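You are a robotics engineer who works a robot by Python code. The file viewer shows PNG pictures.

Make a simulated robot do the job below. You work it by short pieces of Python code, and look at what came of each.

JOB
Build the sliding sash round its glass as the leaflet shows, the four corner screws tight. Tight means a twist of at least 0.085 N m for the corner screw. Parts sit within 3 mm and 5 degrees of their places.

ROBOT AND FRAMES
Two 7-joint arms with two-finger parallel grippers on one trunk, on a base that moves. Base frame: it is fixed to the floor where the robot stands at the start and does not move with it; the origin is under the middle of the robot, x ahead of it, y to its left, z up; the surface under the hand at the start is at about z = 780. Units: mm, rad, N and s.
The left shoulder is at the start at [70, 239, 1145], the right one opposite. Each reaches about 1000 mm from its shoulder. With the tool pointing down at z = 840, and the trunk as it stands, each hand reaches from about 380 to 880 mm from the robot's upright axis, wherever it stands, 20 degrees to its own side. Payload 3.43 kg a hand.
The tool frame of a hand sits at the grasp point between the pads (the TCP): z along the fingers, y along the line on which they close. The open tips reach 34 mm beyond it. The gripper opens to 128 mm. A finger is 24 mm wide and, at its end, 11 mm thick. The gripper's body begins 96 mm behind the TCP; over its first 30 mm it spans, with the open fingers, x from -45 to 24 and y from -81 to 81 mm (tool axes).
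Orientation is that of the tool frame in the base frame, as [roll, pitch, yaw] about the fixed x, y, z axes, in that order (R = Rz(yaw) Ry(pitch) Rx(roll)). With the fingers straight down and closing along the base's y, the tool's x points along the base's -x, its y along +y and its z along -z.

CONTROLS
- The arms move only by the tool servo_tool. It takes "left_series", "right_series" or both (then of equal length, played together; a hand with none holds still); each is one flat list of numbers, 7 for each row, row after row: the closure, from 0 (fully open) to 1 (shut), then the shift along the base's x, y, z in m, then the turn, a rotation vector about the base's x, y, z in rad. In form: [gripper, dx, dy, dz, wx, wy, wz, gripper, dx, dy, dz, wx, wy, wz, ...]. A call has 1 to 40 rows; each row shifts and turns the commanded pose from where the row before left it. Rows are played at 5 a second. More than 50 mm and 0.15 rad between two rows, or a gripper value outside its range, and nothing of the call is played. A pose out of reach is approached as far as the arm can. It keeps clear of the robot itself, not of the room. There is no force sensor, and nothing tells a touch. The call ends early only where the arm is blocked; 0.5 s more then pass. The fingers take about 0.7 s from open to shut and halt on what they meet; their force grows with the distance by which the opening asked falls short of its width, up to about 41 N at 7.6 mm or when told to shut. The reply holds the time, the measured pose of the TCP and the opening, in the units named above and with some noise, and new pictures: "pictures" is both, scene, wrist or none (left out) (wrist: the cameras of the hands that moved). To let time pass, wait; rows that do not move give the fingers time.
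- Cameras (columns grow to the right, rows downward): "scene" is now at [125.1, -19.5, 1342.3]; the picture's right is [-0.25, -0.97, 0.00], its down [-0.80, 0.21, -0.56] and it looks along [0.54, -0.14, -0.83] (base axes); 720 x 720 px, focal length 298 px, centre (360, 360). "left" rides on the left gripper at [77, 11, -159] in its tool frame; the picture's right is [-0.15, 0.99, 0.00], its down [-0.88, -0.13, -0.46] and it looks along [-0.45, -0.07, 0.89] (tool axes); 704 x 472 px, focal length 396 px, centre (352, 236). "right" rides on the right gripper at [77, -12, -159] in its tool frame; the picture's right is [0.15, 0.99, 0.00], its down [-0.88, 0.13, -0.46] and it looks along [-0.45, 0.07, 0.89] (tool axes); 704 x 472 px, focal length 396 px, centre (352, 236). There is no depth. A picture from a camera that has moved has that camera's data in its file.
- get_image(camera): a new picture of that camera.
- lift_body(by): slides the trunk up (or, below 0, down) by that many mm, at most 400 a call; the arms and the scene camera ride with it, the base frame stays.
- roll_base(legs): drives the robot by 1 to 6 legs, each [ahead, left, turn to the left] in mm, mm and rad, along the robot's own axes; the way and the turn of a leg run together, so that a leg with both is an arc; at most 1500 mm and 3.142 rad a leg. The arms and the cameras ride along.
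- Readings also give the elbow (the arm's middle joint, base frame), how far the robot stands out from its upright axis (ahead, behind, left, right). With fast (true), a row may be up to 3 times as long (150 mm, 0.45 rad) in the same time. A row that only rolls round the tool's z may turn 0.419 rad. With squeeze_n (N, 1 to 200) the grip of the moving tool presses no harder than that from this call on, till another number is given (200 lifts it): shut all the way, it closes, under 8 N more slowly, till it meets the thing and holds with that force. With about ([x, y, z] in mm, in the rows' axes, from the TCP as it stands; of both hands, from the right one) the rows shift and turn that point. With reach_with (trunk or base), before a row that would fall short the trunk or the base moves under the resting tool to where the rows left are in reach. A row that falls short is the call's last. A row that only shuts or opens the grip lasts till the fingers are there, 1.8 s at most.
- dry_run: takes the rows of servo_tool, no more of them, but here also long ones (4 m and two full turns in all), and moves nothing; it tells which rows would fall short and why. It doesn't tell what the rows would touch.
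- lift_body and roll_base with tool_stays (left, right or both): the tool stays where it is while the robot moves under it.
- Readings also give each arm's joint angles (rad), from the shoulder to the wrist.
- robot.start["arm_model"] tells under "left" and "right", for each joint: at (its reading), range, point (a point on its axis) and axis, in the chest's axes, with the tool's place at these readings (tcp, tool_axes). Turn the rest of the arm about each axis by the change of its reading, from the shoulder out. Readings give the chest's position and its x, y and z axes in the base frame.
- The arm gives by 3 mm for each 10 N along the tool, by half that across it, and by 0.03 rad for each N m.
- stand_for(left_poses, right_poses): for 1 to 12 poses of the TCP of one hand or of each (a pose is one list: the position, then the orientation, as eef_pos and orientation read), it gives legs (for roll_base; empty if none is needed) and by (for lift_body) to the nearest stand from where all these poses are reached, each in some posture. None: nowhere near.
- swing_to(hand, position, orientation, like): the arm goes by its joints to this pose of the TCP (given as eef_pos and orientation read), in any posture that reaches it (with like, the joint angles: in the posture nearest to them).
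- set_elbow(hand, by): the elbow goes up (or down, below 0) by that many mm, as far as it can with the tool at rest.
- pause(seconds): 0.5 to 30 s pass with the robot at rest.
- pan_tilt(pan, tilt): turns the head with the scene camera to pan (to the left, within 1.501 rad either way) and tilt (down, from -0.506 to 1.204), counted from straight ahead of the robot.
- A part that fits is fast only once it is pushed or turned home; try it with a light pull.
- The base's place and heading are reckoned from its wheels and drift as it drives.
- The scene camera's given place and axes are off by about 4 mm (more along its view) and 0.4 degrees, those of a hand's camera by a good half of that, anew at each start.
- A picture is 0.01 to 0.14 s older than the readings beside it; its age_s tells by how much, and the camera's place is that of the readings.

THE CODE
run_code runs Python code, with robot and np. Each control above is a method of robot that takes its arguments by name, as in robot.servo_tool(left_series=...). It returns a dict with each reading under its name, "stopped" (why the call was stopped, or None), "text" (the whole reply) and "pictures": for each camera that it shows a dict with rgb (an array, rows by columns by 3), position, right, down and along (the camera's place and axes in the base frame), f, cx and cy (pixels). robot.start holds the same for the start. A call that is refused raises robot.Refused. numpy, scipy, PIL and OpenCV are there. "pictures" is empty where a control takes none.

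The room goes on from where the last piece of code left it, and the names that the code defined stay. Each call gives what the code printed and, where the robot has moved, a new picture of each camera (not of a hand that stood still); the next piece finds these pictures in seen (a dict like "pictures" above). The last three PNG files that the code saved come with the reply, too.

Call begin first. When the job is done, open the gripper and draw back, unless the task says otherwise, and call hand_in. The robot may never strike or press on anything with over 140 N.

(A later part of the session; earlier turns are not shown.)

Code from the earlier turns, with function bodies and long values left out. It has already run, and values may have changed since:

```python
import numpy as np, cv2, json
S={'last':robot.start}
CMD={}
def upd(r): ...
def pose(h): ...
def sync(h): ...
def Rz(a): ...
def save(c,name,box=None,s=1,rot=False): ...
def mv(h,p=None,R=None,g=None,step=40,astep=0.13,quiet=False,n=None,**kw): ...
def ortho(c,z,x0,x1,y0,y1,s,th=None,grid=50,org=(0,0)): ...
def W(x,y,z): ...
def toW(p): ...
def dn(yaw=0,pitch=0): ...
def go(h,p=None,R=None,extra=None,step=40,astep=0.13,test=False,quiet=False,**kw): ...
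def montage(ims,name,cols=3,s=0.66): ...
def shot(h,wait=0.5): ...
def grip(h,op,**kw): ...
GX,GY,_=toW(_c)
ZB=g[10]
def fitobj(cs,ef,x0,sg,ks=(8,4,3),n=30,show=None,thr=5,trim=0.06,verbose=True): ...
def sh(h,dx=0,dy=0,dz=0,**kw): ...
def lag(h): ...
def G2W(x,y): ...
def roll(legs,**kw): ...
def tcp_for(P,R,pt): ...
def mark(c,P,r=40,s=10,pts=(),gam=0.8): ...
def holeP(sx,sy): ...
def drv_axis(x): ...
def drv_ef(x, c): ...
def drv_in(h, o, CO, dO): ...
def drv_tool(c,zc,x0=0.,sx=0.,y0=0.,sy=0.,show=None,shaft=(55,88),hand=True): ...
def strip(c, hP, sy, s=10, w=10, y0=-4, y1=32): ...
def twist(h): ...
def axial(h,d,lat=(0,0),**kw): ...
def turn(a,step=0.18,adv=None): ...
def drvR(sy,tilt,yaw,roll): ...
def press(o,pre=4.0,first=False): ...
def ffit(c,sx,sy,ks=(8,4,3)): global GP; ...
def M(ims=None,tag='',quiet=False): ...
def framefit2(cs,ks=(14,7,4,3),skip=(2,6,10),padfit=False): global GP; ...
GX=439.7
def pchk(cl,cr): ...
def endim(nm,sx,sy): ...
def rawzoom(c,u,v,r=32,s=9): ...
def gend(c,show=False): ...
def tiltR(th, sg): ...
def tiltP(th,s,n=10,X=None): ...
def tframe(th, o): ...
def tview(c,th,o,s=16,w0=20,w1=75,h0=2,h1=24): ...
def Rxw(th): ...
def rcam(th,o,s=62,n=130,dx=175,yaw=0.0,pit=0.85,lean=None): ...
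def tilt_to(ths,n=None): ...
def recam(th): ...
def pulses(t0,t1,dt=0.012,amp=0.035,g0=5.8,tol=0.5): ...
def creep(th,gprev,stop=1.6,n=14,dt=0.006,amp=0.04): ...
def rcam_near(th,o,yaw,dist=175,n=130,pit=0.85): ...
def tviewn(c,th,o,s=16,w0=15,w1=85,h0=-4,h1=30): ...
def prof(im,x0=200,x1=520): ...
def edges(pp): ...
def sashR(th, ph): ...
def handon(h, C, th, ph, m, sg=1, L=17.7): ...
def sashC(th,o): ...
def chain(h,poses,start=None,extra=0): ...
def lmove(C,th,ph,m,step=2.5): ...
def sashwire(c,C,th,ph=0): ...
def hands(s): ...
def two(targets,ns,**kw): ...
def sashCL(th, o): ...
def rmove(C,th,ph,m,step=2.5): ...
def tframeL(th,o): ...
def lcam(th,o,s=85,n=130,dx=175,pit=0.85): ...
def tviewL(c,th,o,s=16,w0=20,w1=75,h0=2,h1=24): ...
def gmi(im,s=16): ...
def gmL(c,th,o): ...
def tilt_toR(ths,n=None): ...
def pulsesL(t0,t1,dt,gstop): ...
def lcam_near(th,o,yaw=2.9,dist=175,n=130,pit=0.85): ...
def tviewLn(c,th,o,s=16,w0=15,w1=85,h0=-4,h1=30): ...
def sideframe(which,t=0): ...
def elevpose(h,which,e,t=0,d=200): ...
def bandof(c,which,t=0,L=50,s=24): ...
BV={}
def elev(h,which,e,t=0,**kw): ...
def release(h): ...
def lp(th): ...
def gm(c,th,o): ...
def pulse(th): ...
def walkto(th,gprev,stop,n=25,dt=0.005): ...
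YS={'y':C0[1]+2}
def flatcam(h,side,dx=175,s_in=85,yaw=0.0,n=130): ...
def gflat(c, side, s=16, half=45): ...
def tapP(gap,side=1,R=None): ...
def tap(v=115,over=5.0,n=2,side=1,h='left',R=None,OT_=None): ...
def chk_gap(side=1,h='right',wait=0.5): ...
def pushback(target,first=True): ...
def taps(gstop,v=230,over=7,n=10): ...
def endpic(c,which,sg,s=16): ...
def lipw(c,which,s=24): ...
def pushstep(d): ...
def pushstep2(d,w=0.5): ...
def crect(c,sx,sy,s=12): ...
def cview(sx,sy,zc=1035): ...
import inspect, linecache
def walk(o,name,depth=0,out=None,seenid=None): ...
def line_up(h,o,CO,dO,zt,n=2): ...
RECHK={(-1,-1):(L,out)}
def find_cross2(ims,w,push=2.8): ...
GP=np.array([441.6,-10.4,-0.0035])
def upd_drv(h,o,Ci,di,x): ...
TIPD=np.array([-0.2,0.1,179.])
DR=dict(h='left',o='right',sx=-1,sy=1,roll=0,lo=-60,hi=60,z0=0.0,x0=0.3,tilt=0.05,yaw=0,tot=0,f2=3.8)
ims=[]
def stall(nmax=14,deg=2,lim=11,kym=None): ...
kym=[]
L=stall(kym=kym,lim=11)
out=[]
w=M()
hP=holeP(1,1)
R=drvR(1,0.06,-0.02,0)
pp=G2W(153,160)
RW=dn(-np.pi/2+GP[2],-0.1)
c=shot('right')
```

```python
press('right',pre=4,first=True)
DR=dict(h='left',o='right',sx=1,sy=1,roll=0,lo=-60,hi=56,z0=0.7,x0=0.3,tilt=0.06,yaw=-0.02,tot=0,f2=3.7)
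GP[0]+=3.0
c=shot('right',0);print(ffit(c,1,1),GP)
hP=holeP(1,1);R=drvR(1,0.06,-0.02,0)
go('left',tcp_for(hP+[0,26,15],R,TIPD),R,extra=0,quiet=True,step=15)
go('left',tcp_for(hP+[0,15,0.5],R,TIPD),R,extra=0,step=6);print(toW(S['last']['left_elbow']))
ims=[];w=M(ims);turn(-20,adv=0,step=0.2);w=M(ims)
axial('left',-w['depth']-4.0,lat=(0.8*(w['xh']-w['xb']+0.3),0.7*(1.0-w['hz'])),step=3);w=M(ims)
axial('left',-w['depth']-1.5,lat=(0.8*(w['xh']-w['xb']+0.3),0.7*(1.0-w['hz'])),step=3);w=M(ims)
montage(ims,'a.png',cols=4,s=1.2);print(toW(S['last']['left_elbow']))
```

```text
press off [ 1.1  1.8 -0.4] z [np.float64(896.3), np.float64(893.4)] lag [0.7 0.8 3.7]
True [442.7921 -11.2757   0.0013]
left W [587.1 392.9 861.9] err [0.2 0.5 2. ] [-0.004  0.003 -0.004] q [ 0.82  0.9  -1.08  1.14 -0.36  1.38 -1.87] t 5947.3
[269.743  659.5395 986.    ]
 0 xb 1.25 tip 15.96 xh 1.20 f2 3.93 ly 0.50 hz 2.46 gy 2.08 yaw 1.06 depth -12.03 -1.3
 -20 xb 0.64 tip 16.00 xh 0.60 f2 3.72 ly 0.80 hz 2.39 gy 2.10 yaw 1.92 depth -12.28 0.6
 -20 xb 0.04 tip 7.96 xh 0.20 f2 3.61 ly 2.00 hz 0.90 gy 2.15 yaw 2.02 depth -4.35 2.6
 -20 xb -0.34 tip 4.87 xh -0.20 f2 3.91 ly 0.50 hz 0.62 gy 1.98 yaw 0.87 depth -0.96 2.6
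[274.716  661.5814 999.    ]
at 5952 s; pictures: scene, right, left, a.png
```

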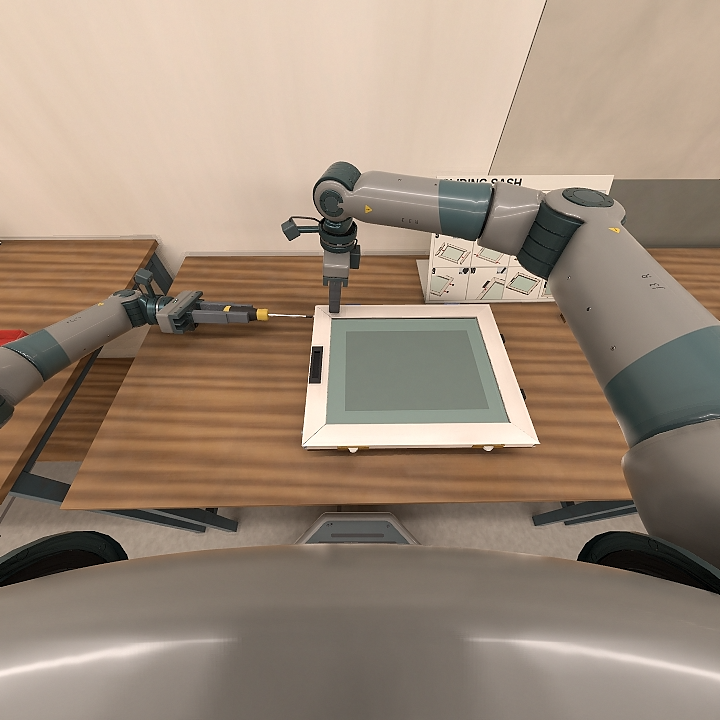

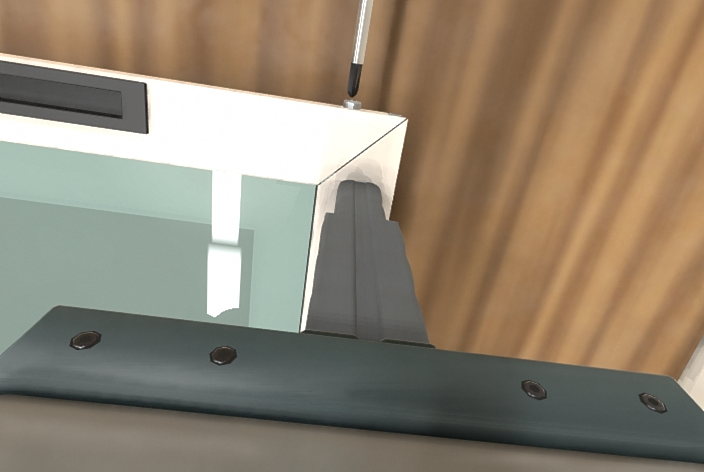

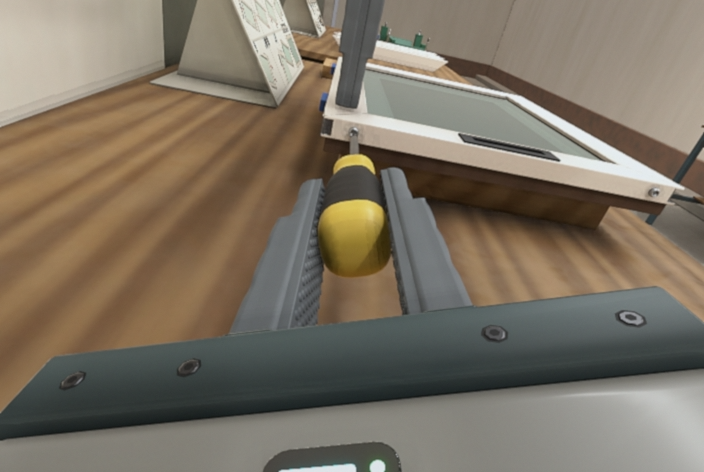

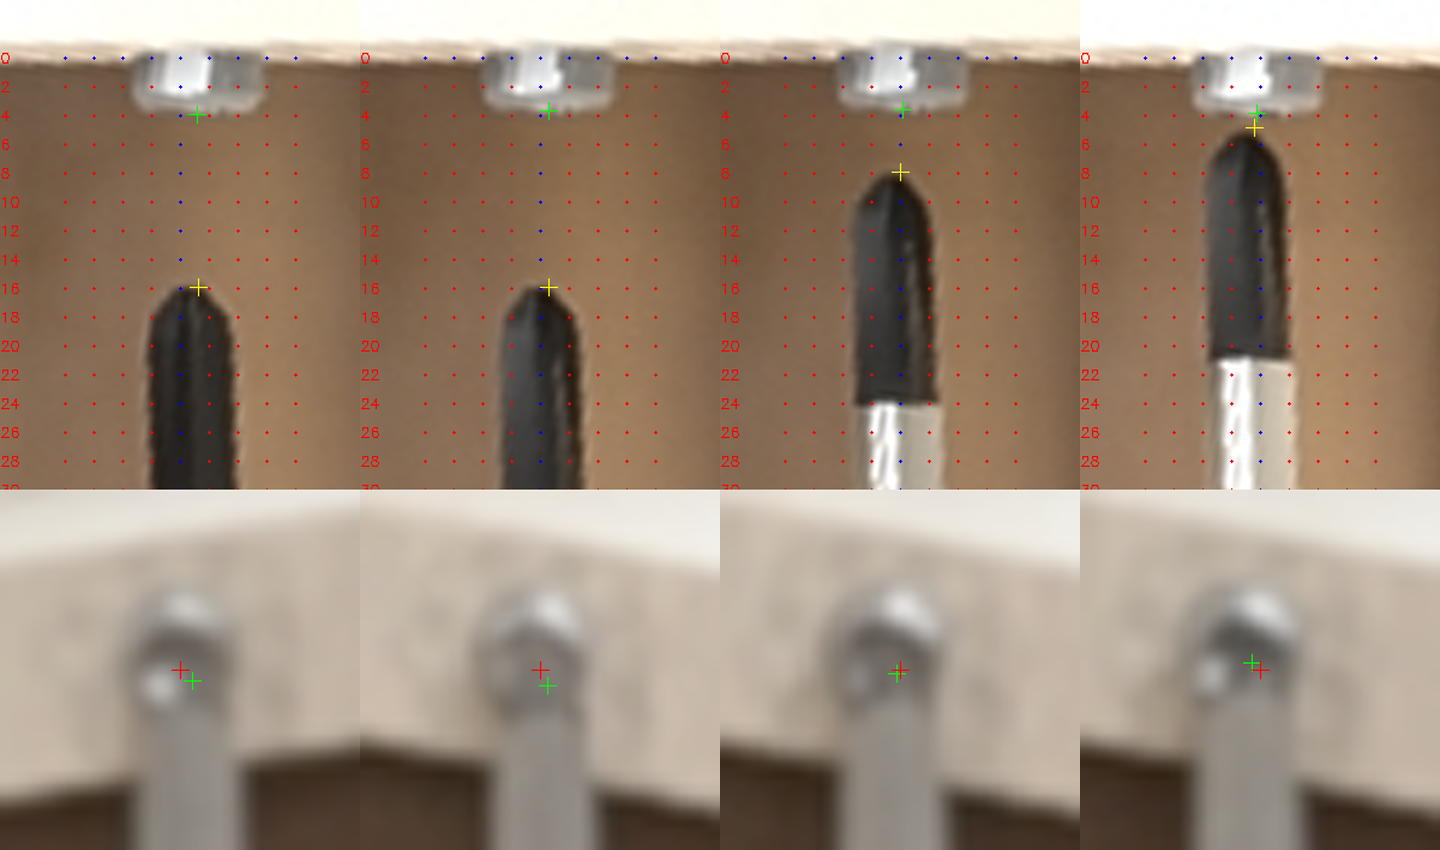

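```python
DR['x0']=0.5
axial('left',0.2,lat=(0.5,0.3));ims=[];w=M(ims)
assert abs(w['xh']-w['xb']+0.5)<1.2
w=find_cross2(ims,w)
montage(ims[-10:],'a.png',cols=5,s=1)
print(lag('left'),lag('right'),S['last']['left_opening'],toW(S['last']['left_elbow']))
if w['depth']>3.2:
    axial('left',1.0)
    kym=[];L=stall(kym=kym,lim=11);w=M();montage(kym,'b.png',cols=5,s=1.5)
```

```text
-20 xb 1.03 tip 4.34 xh 0.20 f2 3.51 ly 1.00 hz 1.18 gy 2.18 yaw 2.30 depth -0.83 2.6
 -20 xb 0.55 tip 1.15 xh -0.20 f2 3.70 ly 4.10 hz 1.17 gy 2.28 yaw 0.93 depth 2.55 2.1
 -12 xb 0.29 tip 1.36 xh -0.40 f2 3.93 ly 4.10 hz 1.28 gy 2.38 yaw -1.81 depth 2.57 -0.8
 -4 xb 0.68 tip 1.24 xh 0.00 f2 3.86 ly 4.10 hz 1.12 gy 2.34 yaw -0.95 depth 2.62 -0.9
 4 xb 0.49 tip 0.98 xh -0.10 f2 4.01 ly 3.80 hz 1.12 gy 2.24 yaw -2.00 depth 3.03 0.7
 12 xb 0.61 tip 0.30 xh -0.20 f2 3.88 ly 2.80 hz 0.88 gy 2.69 yaw -3.41 depth 3.58 1.8
[-0.6  2.8  1.7] [1.  1.1 3.7] 28.9 [268.0947 655.4783 981.3   ]
[(14, 0.6, 28.9), (16, -2.3, 28.9), (18, -8.6, 28.9), (20, -10.4, 28.9), (22, -19.8, 28.9)]
 22 xb 0.61 tip 0.32 xh -0.10 f2 3.94 ly 4.20 hz 0.76 gy 2.58 yaw -3.61 depth 3.62 -18.8
at 5963 s; pictures: scene, left, a.png, b.png
```

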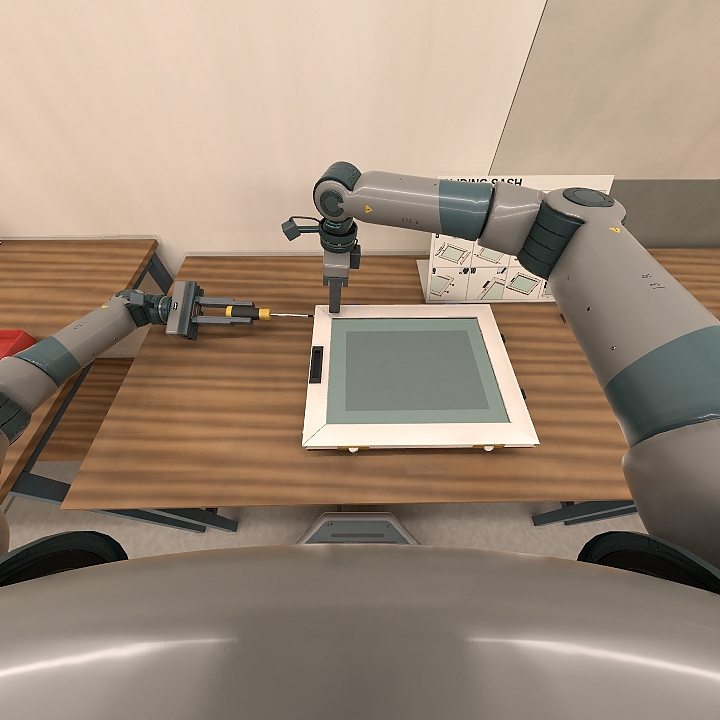

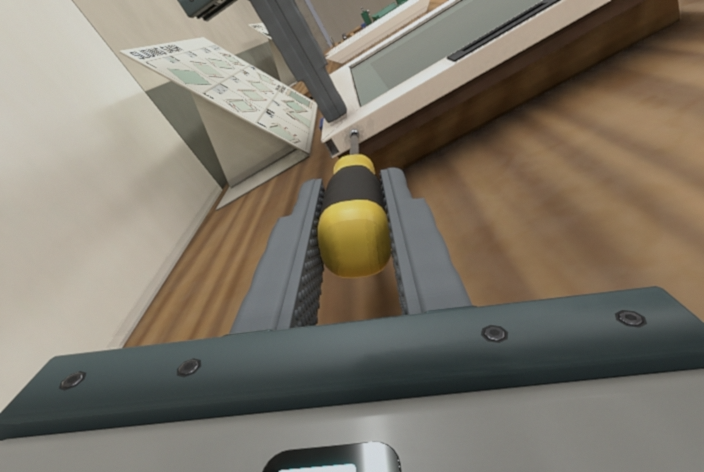

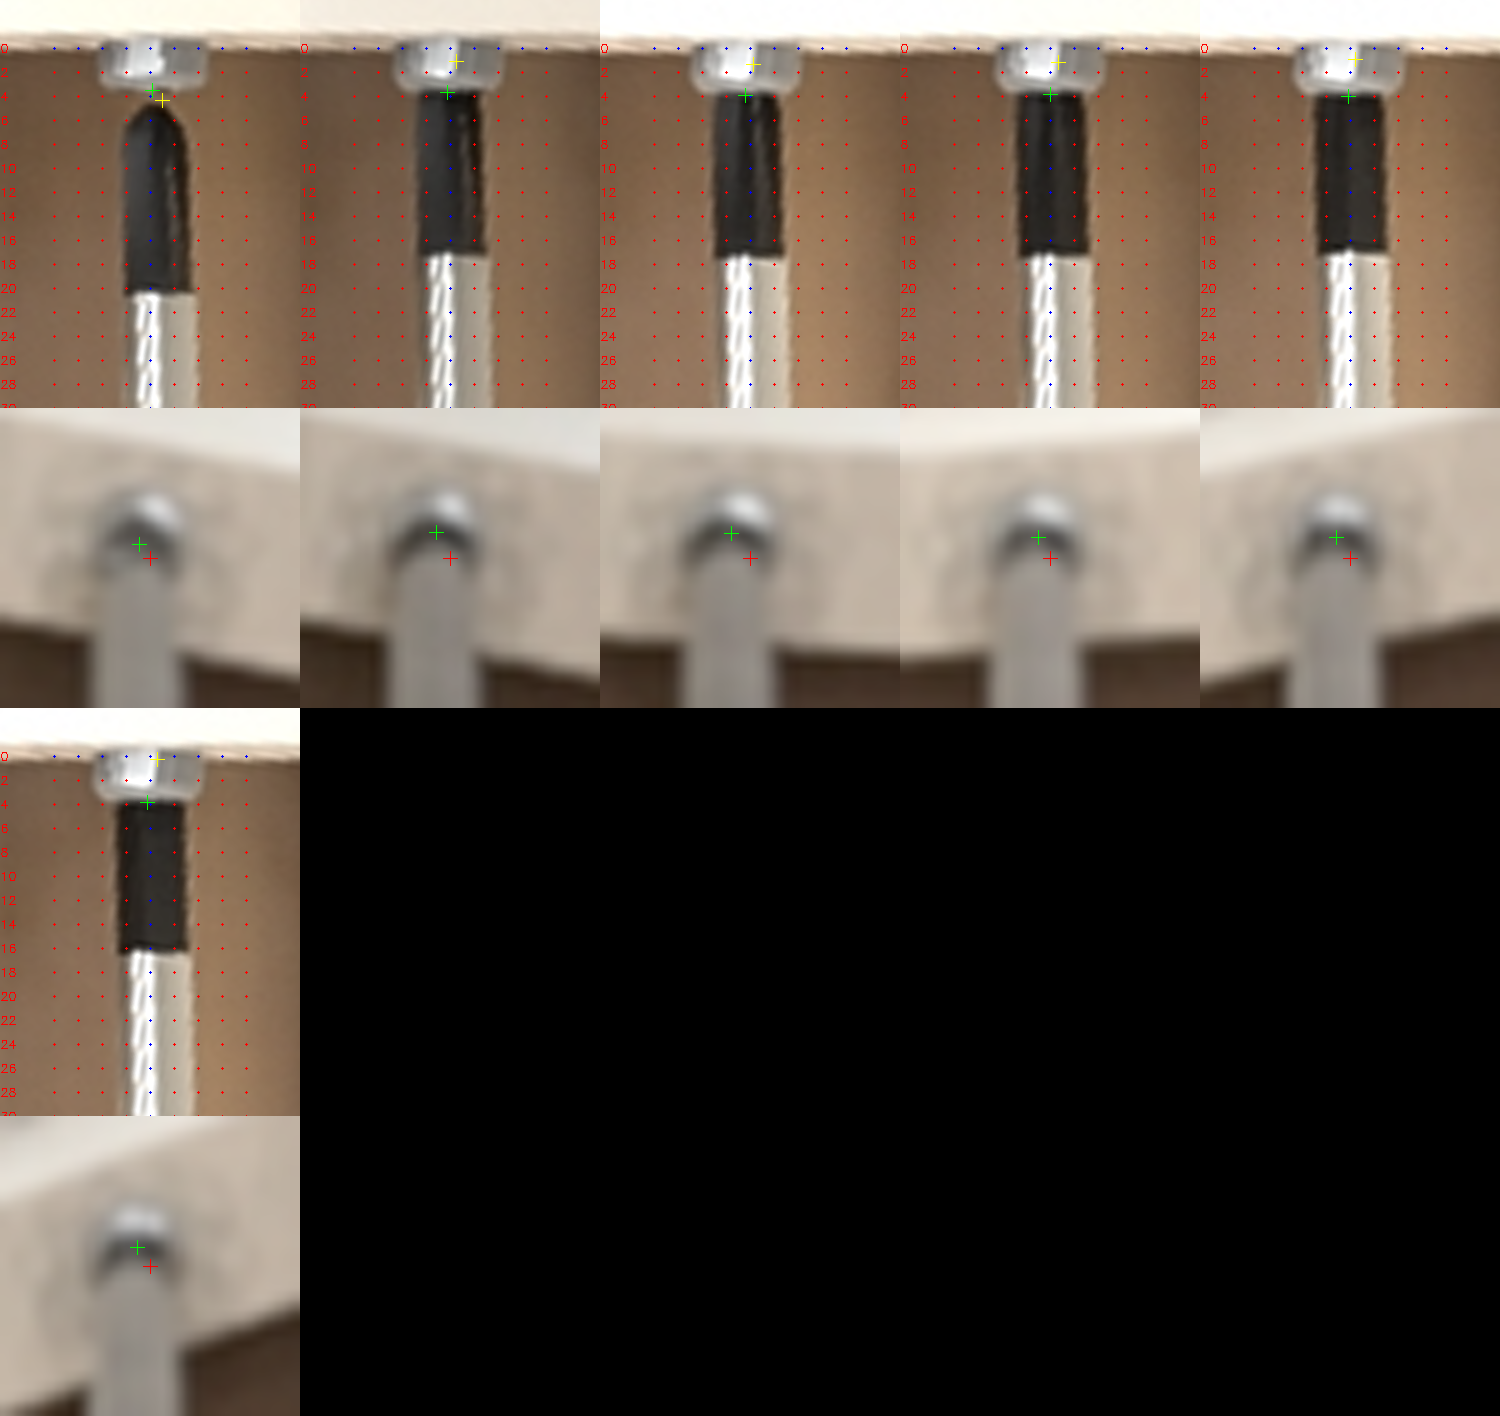

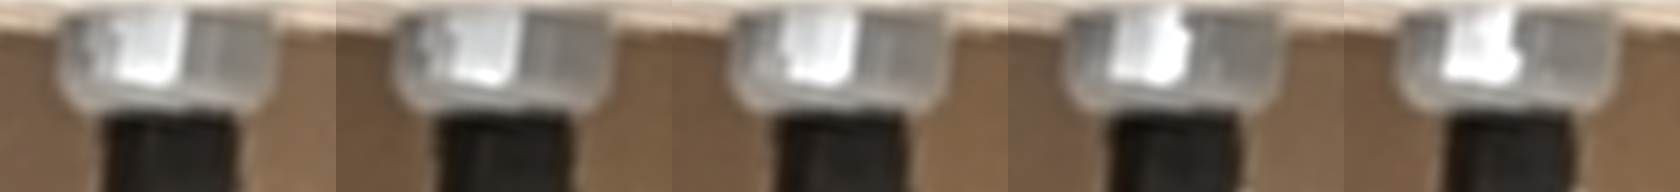

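```python
out=[]
for a in (-2,-2):
    turn(a,adv=0);out.append((DR['roll'],float(twist('left')[2]*1000),S['last']['left_opening']))
print(out);RECHK[1,1]=(L,out)
axial('left',-8,step=4);w=M();assert w['depth']<0
axial('left',-25,step=12);turn(-DR['roll'],adv=0,step=0.2);sh('left',-10,0,60,quiet=True);sync('left')
sh('right',0,0,10,quiet=True,step=5);sh('right',-5,-6,45,quiet=True,step=15);sync('right')
GP=np.array([441.6,-10.8,-0.003])
go('right',W(480,40,1010),dn(-np.pi/2),extra=0,quiet=True)
go('right',W(420,-100,1110),dn(-np.pi/2),extra=0,quiet=True);grip('right',56,squeeze_n=200)
c=shot('left',0);x=drv_tool(c,74)
CL3=np.array([-0.5,0.1,74.5]);dL3=(TIPD-CL3)/np.linalg.norm(TIPD-CL3)
RL=dn(np.pi/2,0.064-np.pi/2)
go('left',tcp_for([440,300,990],RL,CL3),RL,extra=0,quiet=True)
go('left',tcp_for([400,80,985],RL,CL3),RL,extra=0,quiet=True)
RL=RL@Rz(-np.pi/2)
go('left',tcp_for([400,80,985],RL,CL3),RL,extra=0)
pl,Rl=pose('left');Cw=pl+Rl@CL3;dw=Rl@dL3;CRt=np.array([-17.5,0,24.6])
yw=np.arctan2(toW(dw)[1],toW(dw)[0]);RR=dn(yw);print(yw)
go('right',Cw-RR@CRt+[0,0,70],RR,extra=0)
print(drv_in('right','left',CL3,dL3))
c=shot('right');pl,Rl=pose('left');Cw=pl+Rl@CL3;dw=Rl@dL3
save(mark(c,Cw,r=130,s=3.5,pts=[(Cw+dw*j,(0,255,0)) for j in (-100,-70,-30,0,60,104.5)]),'a.png')
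```

```text
[(20, -1.5, 28.9), (18, 4.3, 28.9)]
 18 xb 0.28 tip 5.52 xh 0.40 f2 4.00 ly 1.90 hz -0.36 gy 1.99 yaw -0.80 depth -1.52 4.2
y at handle 0.12, at tip -0.25, slope -0.0021 [ 2.59 16.18]
left W [399.6 153.7 989.3] err [-0.9 -0.6 -0.4] [ 0.003  0.002 -0.001] q [ 1.19  1.04 -1.66  2.26 -0.03  0.3  -0.41] t 5981.9
-1.5687025391358227
right W [ 398.2   96.1 1079.1] err [-0.8 -0.8  0. ] [ 0.     0.002 -0.006] q [ 1.83  0.31 -1.44  2.09 -1.25  1.63  0.22] t 5983.6
(array([-16.2898,   1.6664,  93.4765]), array([-0.9979,  0.0066,  0.0642]))
at 5984 s; pictures: scene, right, left, a.png
```

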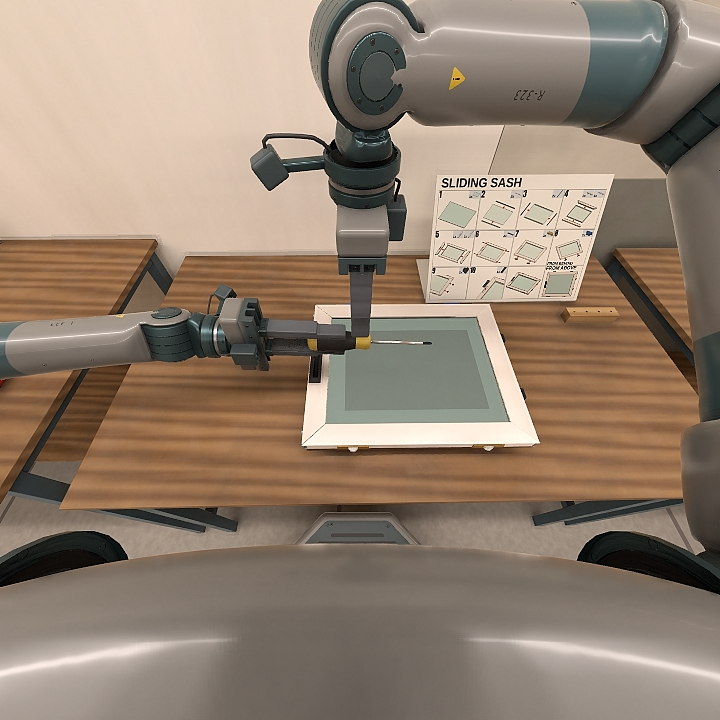

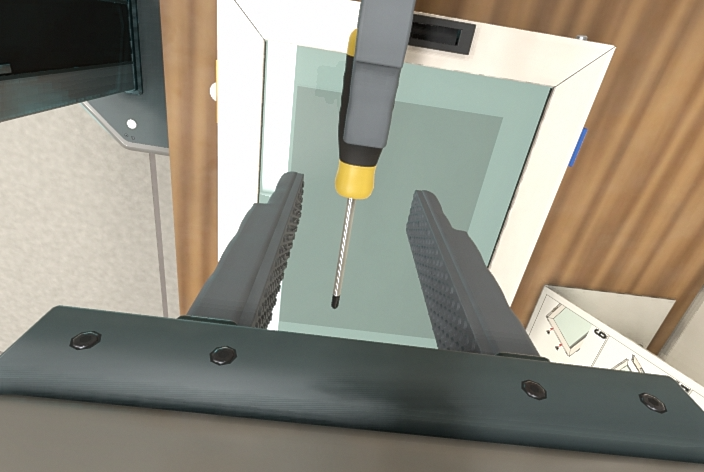

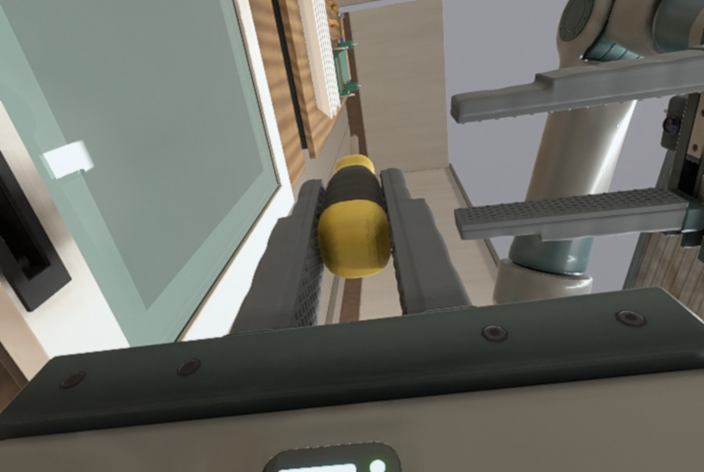

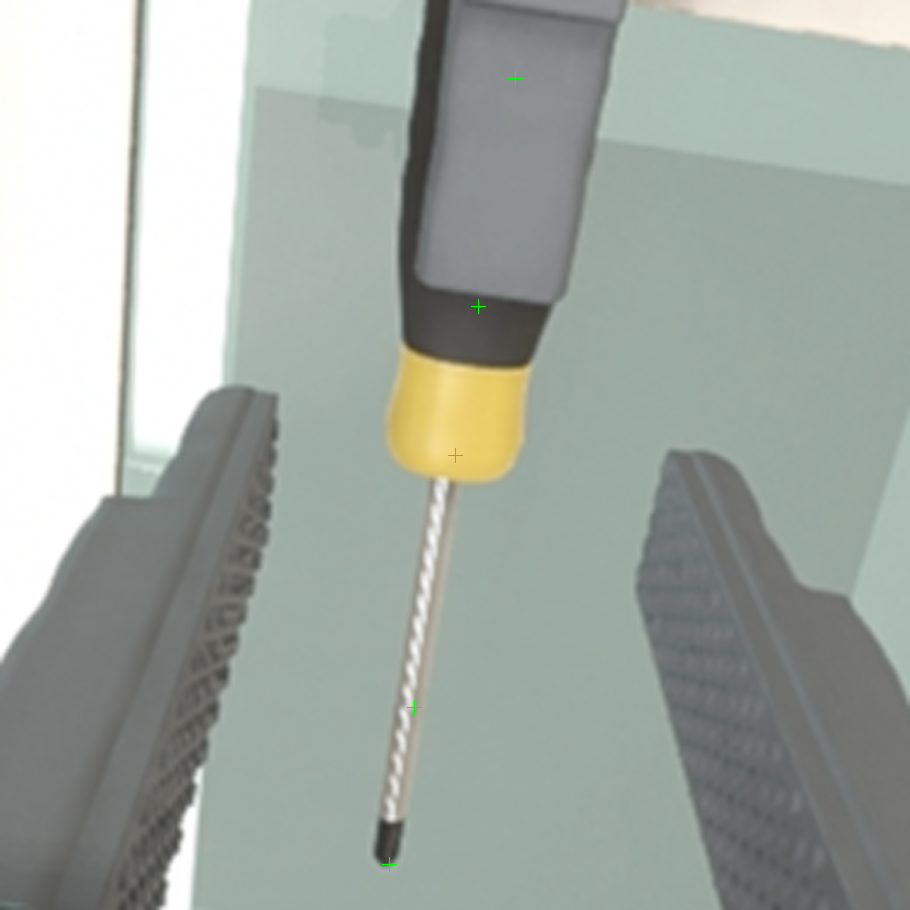

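```python
sh('right',0.5,0,-45,quiet=True,step=20)
Ci,di=drv_in('right','left',CL3,dL3);sh('right',0,0,-(Ci[2]-24.2),quiet=True,step=8);Ci,di=drv_in('right','left',CL3,dL3);print(Ci,di)
assert abs(Ci[1])<3 and -22<Ci[0]<-14 and 22<Ci[2]<27
op=grip('right',0,squeeze_n=35);upd(robot.pause(seconds=0.7));op=S['last']['right_opening'];print(op);assert 22<op<30
CR4,dR4=drv_in('right','left',CL3,dL3);CR4[1]=0;print(CR4,dR4)
grip('left',56,squeeze_n=200);upd(robot.pause(seconds=0.5))
p,R=CMD['left'];mv('left',p-R[:,2]*90,step=25,quiet=True)
go('left',W(400,400,1050),dn(np.pi/2,-0.6),extra=0,quiet=True)
go('left',W(380,590,1040),dn(np.pi/2),extra=0)
c=shot('right');print(c['open'])
Rl=dn(-0.244);Ct=np.array([GX-93.8,GY+369.1,793.1]);pT=W(*Ct)-Rl@CR4;print(Ct,toW(pT))
go('right',W(370,300,960),Rl,extra=0,quiet=True)
go('right',pT+[0,0,45],Rl,extra=0,quiet=True);go('right',pT+[0,0,10],Rl,extra=0,step=15)
e=pose('right')[0]-CMD['right'][0]
mv('right',pT-e*[0.5,0.5,1]+[0,0,0.3],step=5);c1=shot('right')
grip('right',56,squeeze_n=200);c2=shot('right')
sh('right',0,0,40,step=15,quiet=True);sh('right',20,0,60,quiet=True);c3=shot('right');montage([c1,c2,c3],'a.png',cols=3,s=0.66)
xd=fitobj([c3],drv_ef,[345.7,355.6,793.1,-0.244,-0.065,2.8,16.2],[0.01,4,.01,.03,.0001,.1,1],ks=(8,4,3,2))
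C,d=drv_axis(xd);save(mark(c3,C+d*10,r=130,s=3.5,pts=[(C+d*j,(0,255,0)) for j in (-100,-70,-30,0,60,104.5)]),'b.png')
```

```text
[-16.8511   0.3979  24.2113] [-0.9982  0.0046  0.0602]
25.9
[-16.7207   0.      24.6952] [-0.9979  0.0048  0.0651]
left W [ 378.8  590.  1041.4] err [-1.2 -0.   1.4] [-0.003  0.001  0.001] q [ 1.82  1.52 -1.5   2.17 -1.38  1.82 -0.88] t 5995.7
25.9
[345.693  355.6763 793.1   ] [329.4675 359.7158 817.7952]
right W [329.2 359.5 827.5] err [-0.3 -0.2 -0.3] [-0.001  0.005 -0.003] q [ 1.43 -0.35 -1.76  1.61 -1.71  1.44 -0.92] t 6001.3
right at [399.  277.5 817.7] err [-1.6 -1.2 -0.7] [-0.003  0.005 -0.005] open 25.9 t 6002.1
fit [345.7    356.8712 793.1     -0.2629  -0.065    2.7788  16.1134] +- [0.01  0.052 0.01  0.001 0.    0.059 0.06 ] res 0.1 [(0, 0, 30), (0, 1, 30), (0, 2, 30), (0, 3, 30)]
at 6006 s; pictures: scene, right, left, a.png, b.png
```

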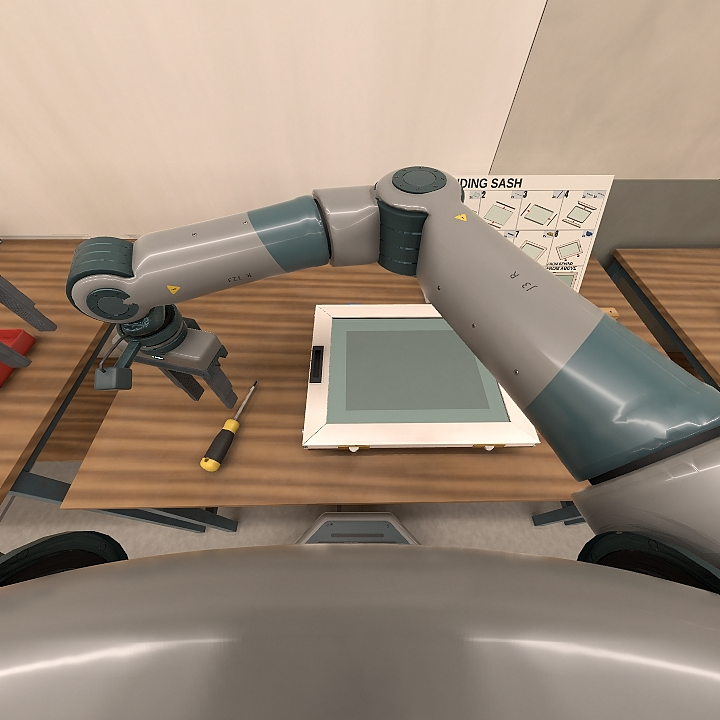

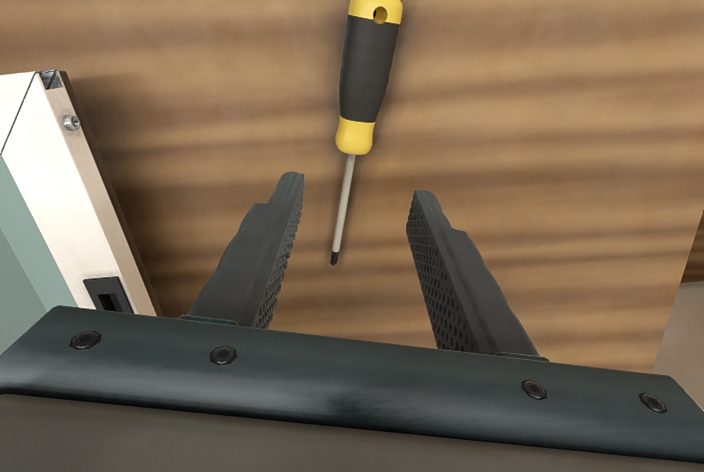

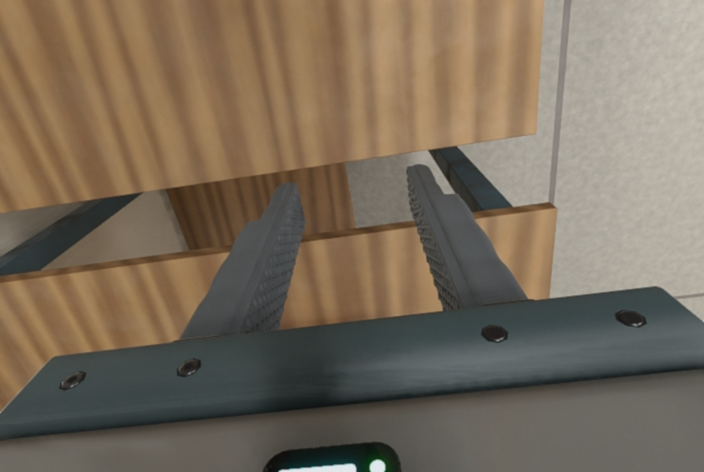

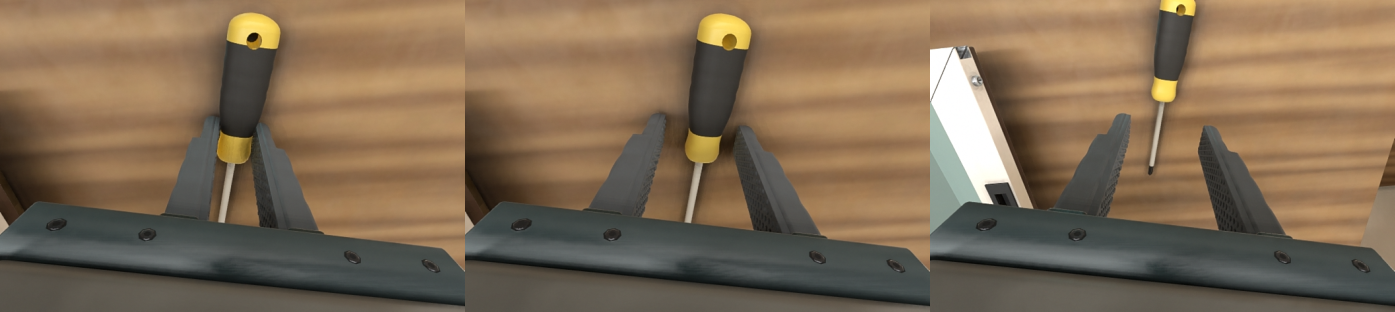

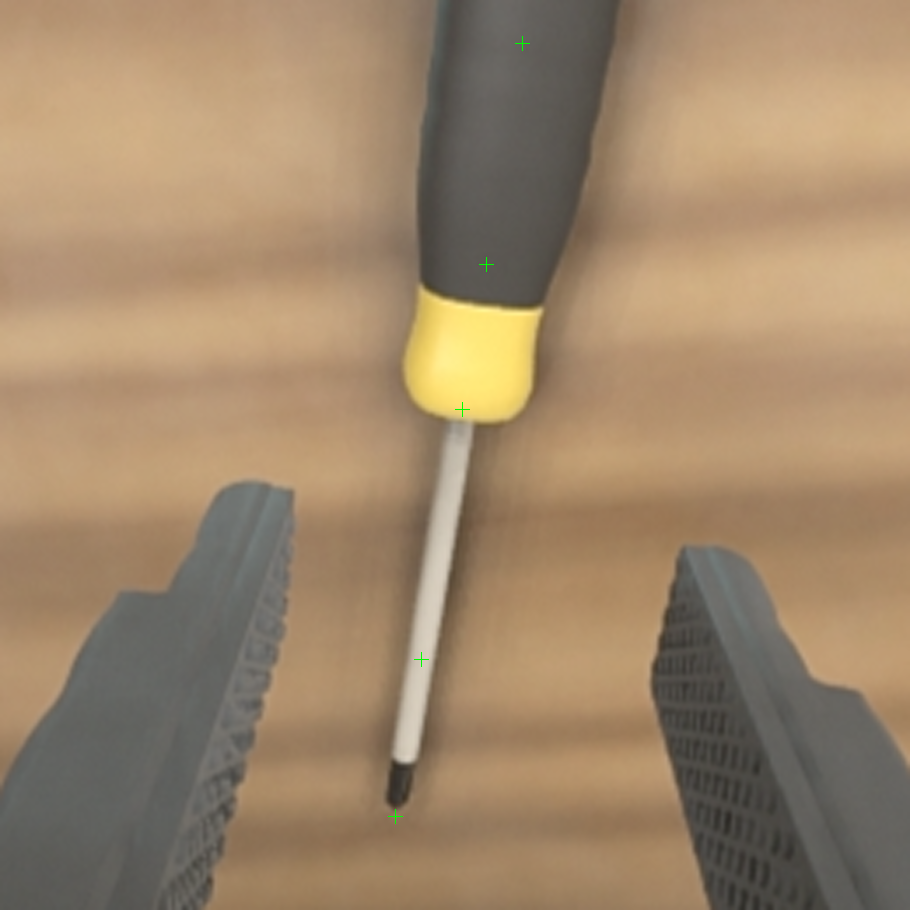

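```python
go('right',W(420,200,1000),dn(-0.4),extra=0,quiet=True);go('right',W(410,-100,1030),dn(-0.8),extra=0,quiet=True)
sync('left');go('left',W(400,430,1030),dn(np.pi/2),extra=0,quiet=True)
r=roll([[0,-120,0]]);print(r['stopped'])
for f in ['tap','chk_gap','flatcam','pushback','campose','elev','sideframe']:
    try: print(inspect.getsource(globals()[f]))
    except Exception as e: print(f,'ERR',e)
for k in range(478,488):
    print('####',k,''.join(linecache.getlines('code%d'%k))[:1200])
```

```text
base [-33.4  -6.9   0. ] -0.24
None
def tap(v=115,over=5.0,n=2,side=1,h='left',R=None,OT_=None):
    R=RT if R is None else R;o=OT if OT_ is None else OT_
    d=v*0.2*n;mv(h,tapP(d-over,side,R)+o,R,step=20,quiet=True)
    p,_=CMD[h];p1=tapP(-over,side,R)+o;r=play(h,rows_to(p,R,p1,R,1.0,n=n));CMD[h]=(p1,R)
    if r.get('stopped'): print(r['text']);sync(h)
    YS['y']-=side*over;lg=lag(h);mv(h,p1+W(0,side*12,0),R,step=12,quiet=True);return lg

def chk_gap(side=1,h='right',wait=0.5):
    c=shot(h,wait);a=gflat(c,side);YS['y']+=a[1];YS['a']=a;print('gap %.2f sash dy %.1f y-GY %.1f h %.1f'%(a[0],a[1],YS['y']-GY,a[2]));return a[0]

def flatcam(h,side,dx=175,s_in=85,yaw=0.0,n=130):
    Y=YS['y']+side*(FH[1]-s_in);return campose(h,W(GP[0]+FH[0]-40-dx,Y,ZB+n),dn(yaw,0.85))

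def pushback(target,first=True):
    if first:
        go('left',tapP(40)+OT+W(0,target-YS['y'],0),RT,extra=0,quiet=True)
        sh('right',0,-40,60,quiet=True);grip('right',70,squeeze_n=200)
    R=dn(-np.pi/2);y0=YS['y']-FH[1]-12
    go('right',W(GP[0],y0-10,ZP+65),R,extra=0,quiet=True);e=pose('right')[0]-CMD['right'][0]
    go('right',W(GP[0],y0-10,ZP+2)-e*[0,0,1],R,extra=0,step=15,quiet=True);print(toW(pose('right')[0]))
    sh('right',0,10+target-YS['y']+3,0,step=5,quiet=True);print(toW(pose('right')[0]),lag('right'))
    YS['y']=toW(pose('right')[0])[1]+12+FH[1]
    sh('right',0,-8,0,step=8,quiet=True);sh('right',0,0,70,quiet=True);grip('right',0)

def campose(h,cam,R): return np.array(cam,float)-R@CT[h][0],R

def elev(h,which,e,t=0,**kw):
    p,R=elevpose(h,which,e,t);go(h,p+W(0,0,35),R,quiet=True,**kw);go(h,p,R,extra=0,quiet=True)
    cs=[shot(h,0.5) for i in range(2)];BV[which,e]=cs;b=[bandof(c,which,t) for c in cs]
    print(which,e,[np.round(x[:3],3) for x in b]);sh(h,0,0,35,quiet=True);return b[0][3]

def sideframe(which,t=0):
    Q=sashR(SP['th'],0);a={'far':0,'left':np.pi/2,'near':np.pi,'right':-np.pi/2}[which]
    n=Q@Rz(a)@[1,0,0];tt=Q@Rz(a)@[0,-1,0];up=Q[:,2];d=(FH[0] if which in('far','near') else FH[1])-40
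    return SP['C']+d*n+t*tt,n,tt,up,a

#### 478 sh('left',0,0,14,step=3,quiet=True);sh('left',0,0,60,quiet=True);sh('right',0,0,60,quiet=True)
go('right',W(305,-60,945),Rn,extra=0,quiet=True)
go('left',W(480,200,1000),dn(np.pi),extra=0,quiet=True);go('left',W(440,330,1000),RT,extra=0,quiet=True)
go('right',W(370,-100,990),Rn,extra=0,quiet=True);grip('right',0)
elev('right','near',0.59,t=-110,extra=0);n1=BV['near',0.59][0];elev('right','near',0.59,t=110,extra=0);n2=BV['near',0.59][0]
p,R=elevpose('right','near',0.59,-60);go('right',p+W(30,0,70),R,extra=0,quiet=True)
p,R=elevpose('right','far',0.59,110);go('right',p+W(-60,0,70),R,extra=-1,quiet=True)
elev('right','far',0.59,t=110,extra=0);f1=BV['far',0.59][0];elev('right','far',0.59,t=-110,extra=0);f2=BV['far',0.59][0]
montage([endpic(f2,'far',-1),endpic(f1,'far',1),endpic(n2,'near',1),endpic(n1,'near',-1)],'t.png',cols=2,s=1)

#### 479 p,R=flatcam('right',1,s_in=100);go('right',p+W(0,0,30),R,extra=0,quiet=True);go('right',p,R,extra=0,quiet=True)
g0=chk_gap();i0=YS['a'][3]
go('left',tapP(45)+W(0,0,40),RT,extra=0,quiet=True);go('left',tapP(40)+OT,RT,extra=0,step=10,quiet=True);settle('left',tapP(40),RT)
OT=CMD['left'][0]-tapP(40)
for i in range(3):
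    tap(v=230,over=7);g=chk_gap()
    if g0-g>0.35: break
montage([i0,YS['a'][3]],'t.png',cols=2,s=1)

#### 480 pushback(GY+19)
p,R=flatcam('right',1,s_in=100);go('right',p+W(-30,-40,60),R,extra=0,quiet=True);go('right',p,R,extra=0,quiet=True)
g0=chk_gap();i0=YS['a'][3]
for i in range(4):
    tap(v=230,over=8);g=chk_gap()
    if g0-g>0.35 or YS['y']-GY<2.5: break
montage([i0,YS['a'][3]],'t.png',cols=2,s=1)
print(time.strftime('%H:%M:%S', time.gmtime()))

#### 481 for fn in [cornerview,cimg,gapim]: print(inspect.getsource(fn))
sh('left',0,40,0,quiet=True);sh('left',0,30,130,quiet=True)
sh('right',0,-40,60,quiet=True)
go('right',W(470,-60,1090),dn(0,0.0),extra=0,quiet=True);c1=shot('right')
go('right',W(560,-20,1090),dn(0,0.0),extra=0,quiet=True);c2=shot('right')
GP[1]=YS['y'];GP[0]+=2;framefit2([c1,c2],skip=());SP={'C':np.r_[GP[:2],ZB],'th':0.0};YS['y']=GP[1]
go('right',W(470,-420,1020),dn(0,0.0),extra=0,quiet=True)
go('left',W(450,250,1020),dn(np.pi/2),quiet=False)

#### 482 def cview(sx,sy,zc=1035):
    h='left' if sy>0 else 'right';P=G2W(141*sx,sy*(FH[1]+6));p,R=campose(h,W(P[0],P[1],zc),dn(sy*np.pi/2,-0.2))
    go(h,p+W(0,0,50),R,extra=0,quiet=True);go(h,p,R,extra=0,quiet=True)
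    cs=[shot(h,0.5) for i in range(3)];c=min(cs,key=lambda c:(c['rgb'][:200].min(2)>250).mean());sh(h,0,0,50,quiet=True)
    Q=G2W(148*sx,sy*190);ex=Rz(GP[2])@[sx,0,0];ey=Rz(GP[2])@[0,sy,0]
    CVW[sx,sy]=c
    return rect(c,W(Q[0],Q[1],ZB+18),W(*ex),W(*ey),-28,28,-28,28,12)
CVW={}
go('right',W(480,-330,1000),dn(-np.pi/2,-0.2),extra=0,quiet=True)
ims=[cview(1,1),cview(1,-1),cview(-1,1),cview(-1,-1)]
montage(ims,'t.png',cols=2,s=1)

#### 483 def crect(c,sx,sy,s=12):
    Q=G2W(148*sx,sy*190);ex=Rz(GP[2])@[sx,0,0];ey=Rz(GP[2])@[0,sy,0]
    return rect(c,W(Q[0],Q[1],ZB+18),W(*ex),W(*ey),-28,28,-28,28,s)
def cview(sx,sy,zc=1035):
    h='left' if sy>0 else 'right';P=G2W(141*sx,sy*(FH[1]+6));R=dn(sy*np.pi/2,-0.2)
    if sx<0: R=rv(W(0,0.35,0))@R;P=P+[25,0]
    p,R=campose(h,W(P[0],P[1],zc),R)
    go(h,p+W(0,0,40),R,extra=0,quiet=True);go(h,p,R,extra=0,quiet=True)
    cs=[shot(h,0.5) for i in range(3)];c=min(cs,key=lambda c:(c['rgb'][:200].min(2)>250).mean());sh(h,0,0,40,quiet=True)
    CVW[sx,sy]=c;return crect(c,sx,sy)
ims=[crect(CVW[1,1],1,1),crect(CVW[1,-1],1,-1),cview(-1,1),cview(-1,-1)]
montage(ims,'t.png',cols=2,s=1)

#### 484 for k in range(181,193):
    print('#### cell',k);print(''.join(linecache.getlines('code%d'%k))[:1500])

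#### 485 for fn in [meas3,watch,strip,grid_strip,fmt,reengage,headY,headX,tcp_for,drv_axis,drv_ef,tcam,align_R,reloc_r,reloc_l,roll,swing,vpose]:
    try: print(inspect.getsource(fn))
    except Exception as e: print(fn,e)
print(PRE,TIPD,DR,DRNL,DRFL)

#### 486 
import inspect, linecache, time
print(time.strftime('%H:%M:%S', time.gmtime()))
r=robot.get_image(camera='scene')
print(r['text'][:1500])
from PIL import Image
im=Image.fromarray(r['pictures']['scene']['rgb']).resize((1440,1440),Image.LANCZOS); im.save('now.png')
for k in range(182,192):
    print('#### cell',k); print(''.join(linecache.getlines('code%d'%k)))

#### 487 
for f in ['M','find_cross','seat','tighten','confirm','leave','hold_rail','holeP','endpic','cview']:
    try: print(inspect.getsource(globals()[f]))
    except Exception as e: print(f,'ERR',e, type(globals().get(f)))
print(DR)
at 6014 s; pictures: scene, right, left
```

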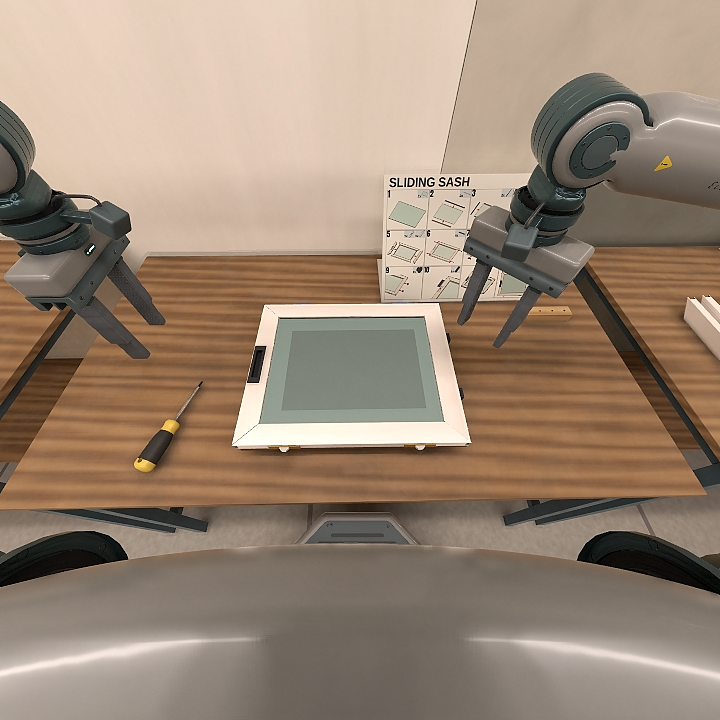

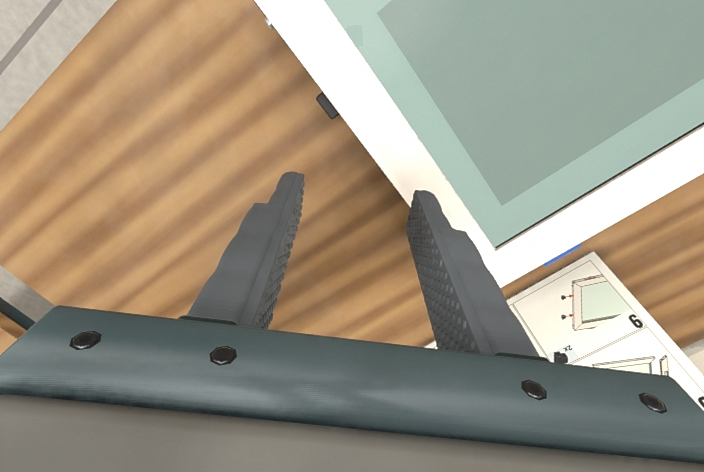

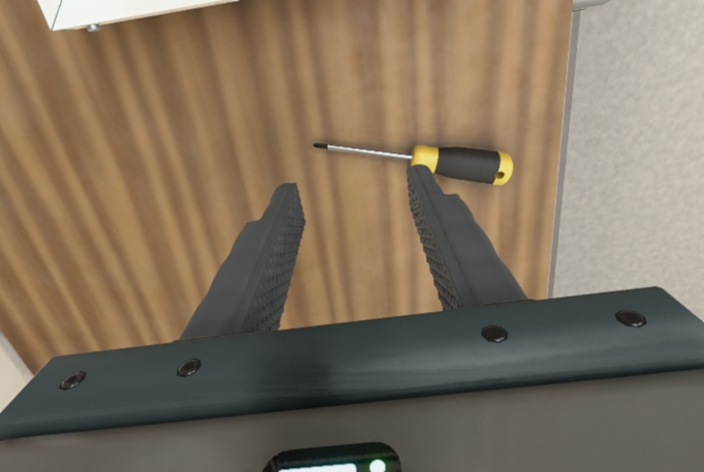

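```python
grip('right',0,squeeze_n=200)
go('right',W(470,-60,1090),dn(0,0.0),extra=0,quiet=True);c1=shot('right')
go('right',W(560,-20,1090),dn(0,0.0),extra=0,quiet=True);c2=shot('right')
framefit2([c1,c2],skip=());SP={'C':np.r_[GP[:2],ZB],'th':0.0};YS['y']=GP[1]
TOPV=(c1,c2)
p,R=elevpose('right','far',0.59,110);print(toW(p))
go('right',p+W(-20,0,80),R,extra=0,quiet=True)
elev('right','far',0.59,t=110,extra=0);f1=BV['far',0.59][0];elev('right','far',0.59,t=-110,extra=0);f2=BV['far',0.59][0]
montage([endpic(f2,'far',-1),endpic(f1,'far',1)],'t.png',cols=2,s=1.5)
save(ortho(c1,ZB+18,240,560,-250,230,3),'a.png')
```

```text
fit [441.6793  -9.9139  -0.0016] +- [0.125 0.103 0.001] res 0.17 [(0, 0, 20), (0, 1, 18), (0, 2, 26), (1, 0, 11), (1, 1, 25), (1, 2, 17)]
rel jig [ 2.1863  3.5098 -0.0016]
[ 576.1467 -106.1315  913.1715]
far 0.59 [array([2.319, 0.075, 0.669]), array([2.327, 0.076, 0.67 ])]
far 0.59 [array([2.301, 0.016, 0.647]), array([2.304, 0.018, 0.647])]
at 6028 s; pictures: scene, right, t.png, a.png
```

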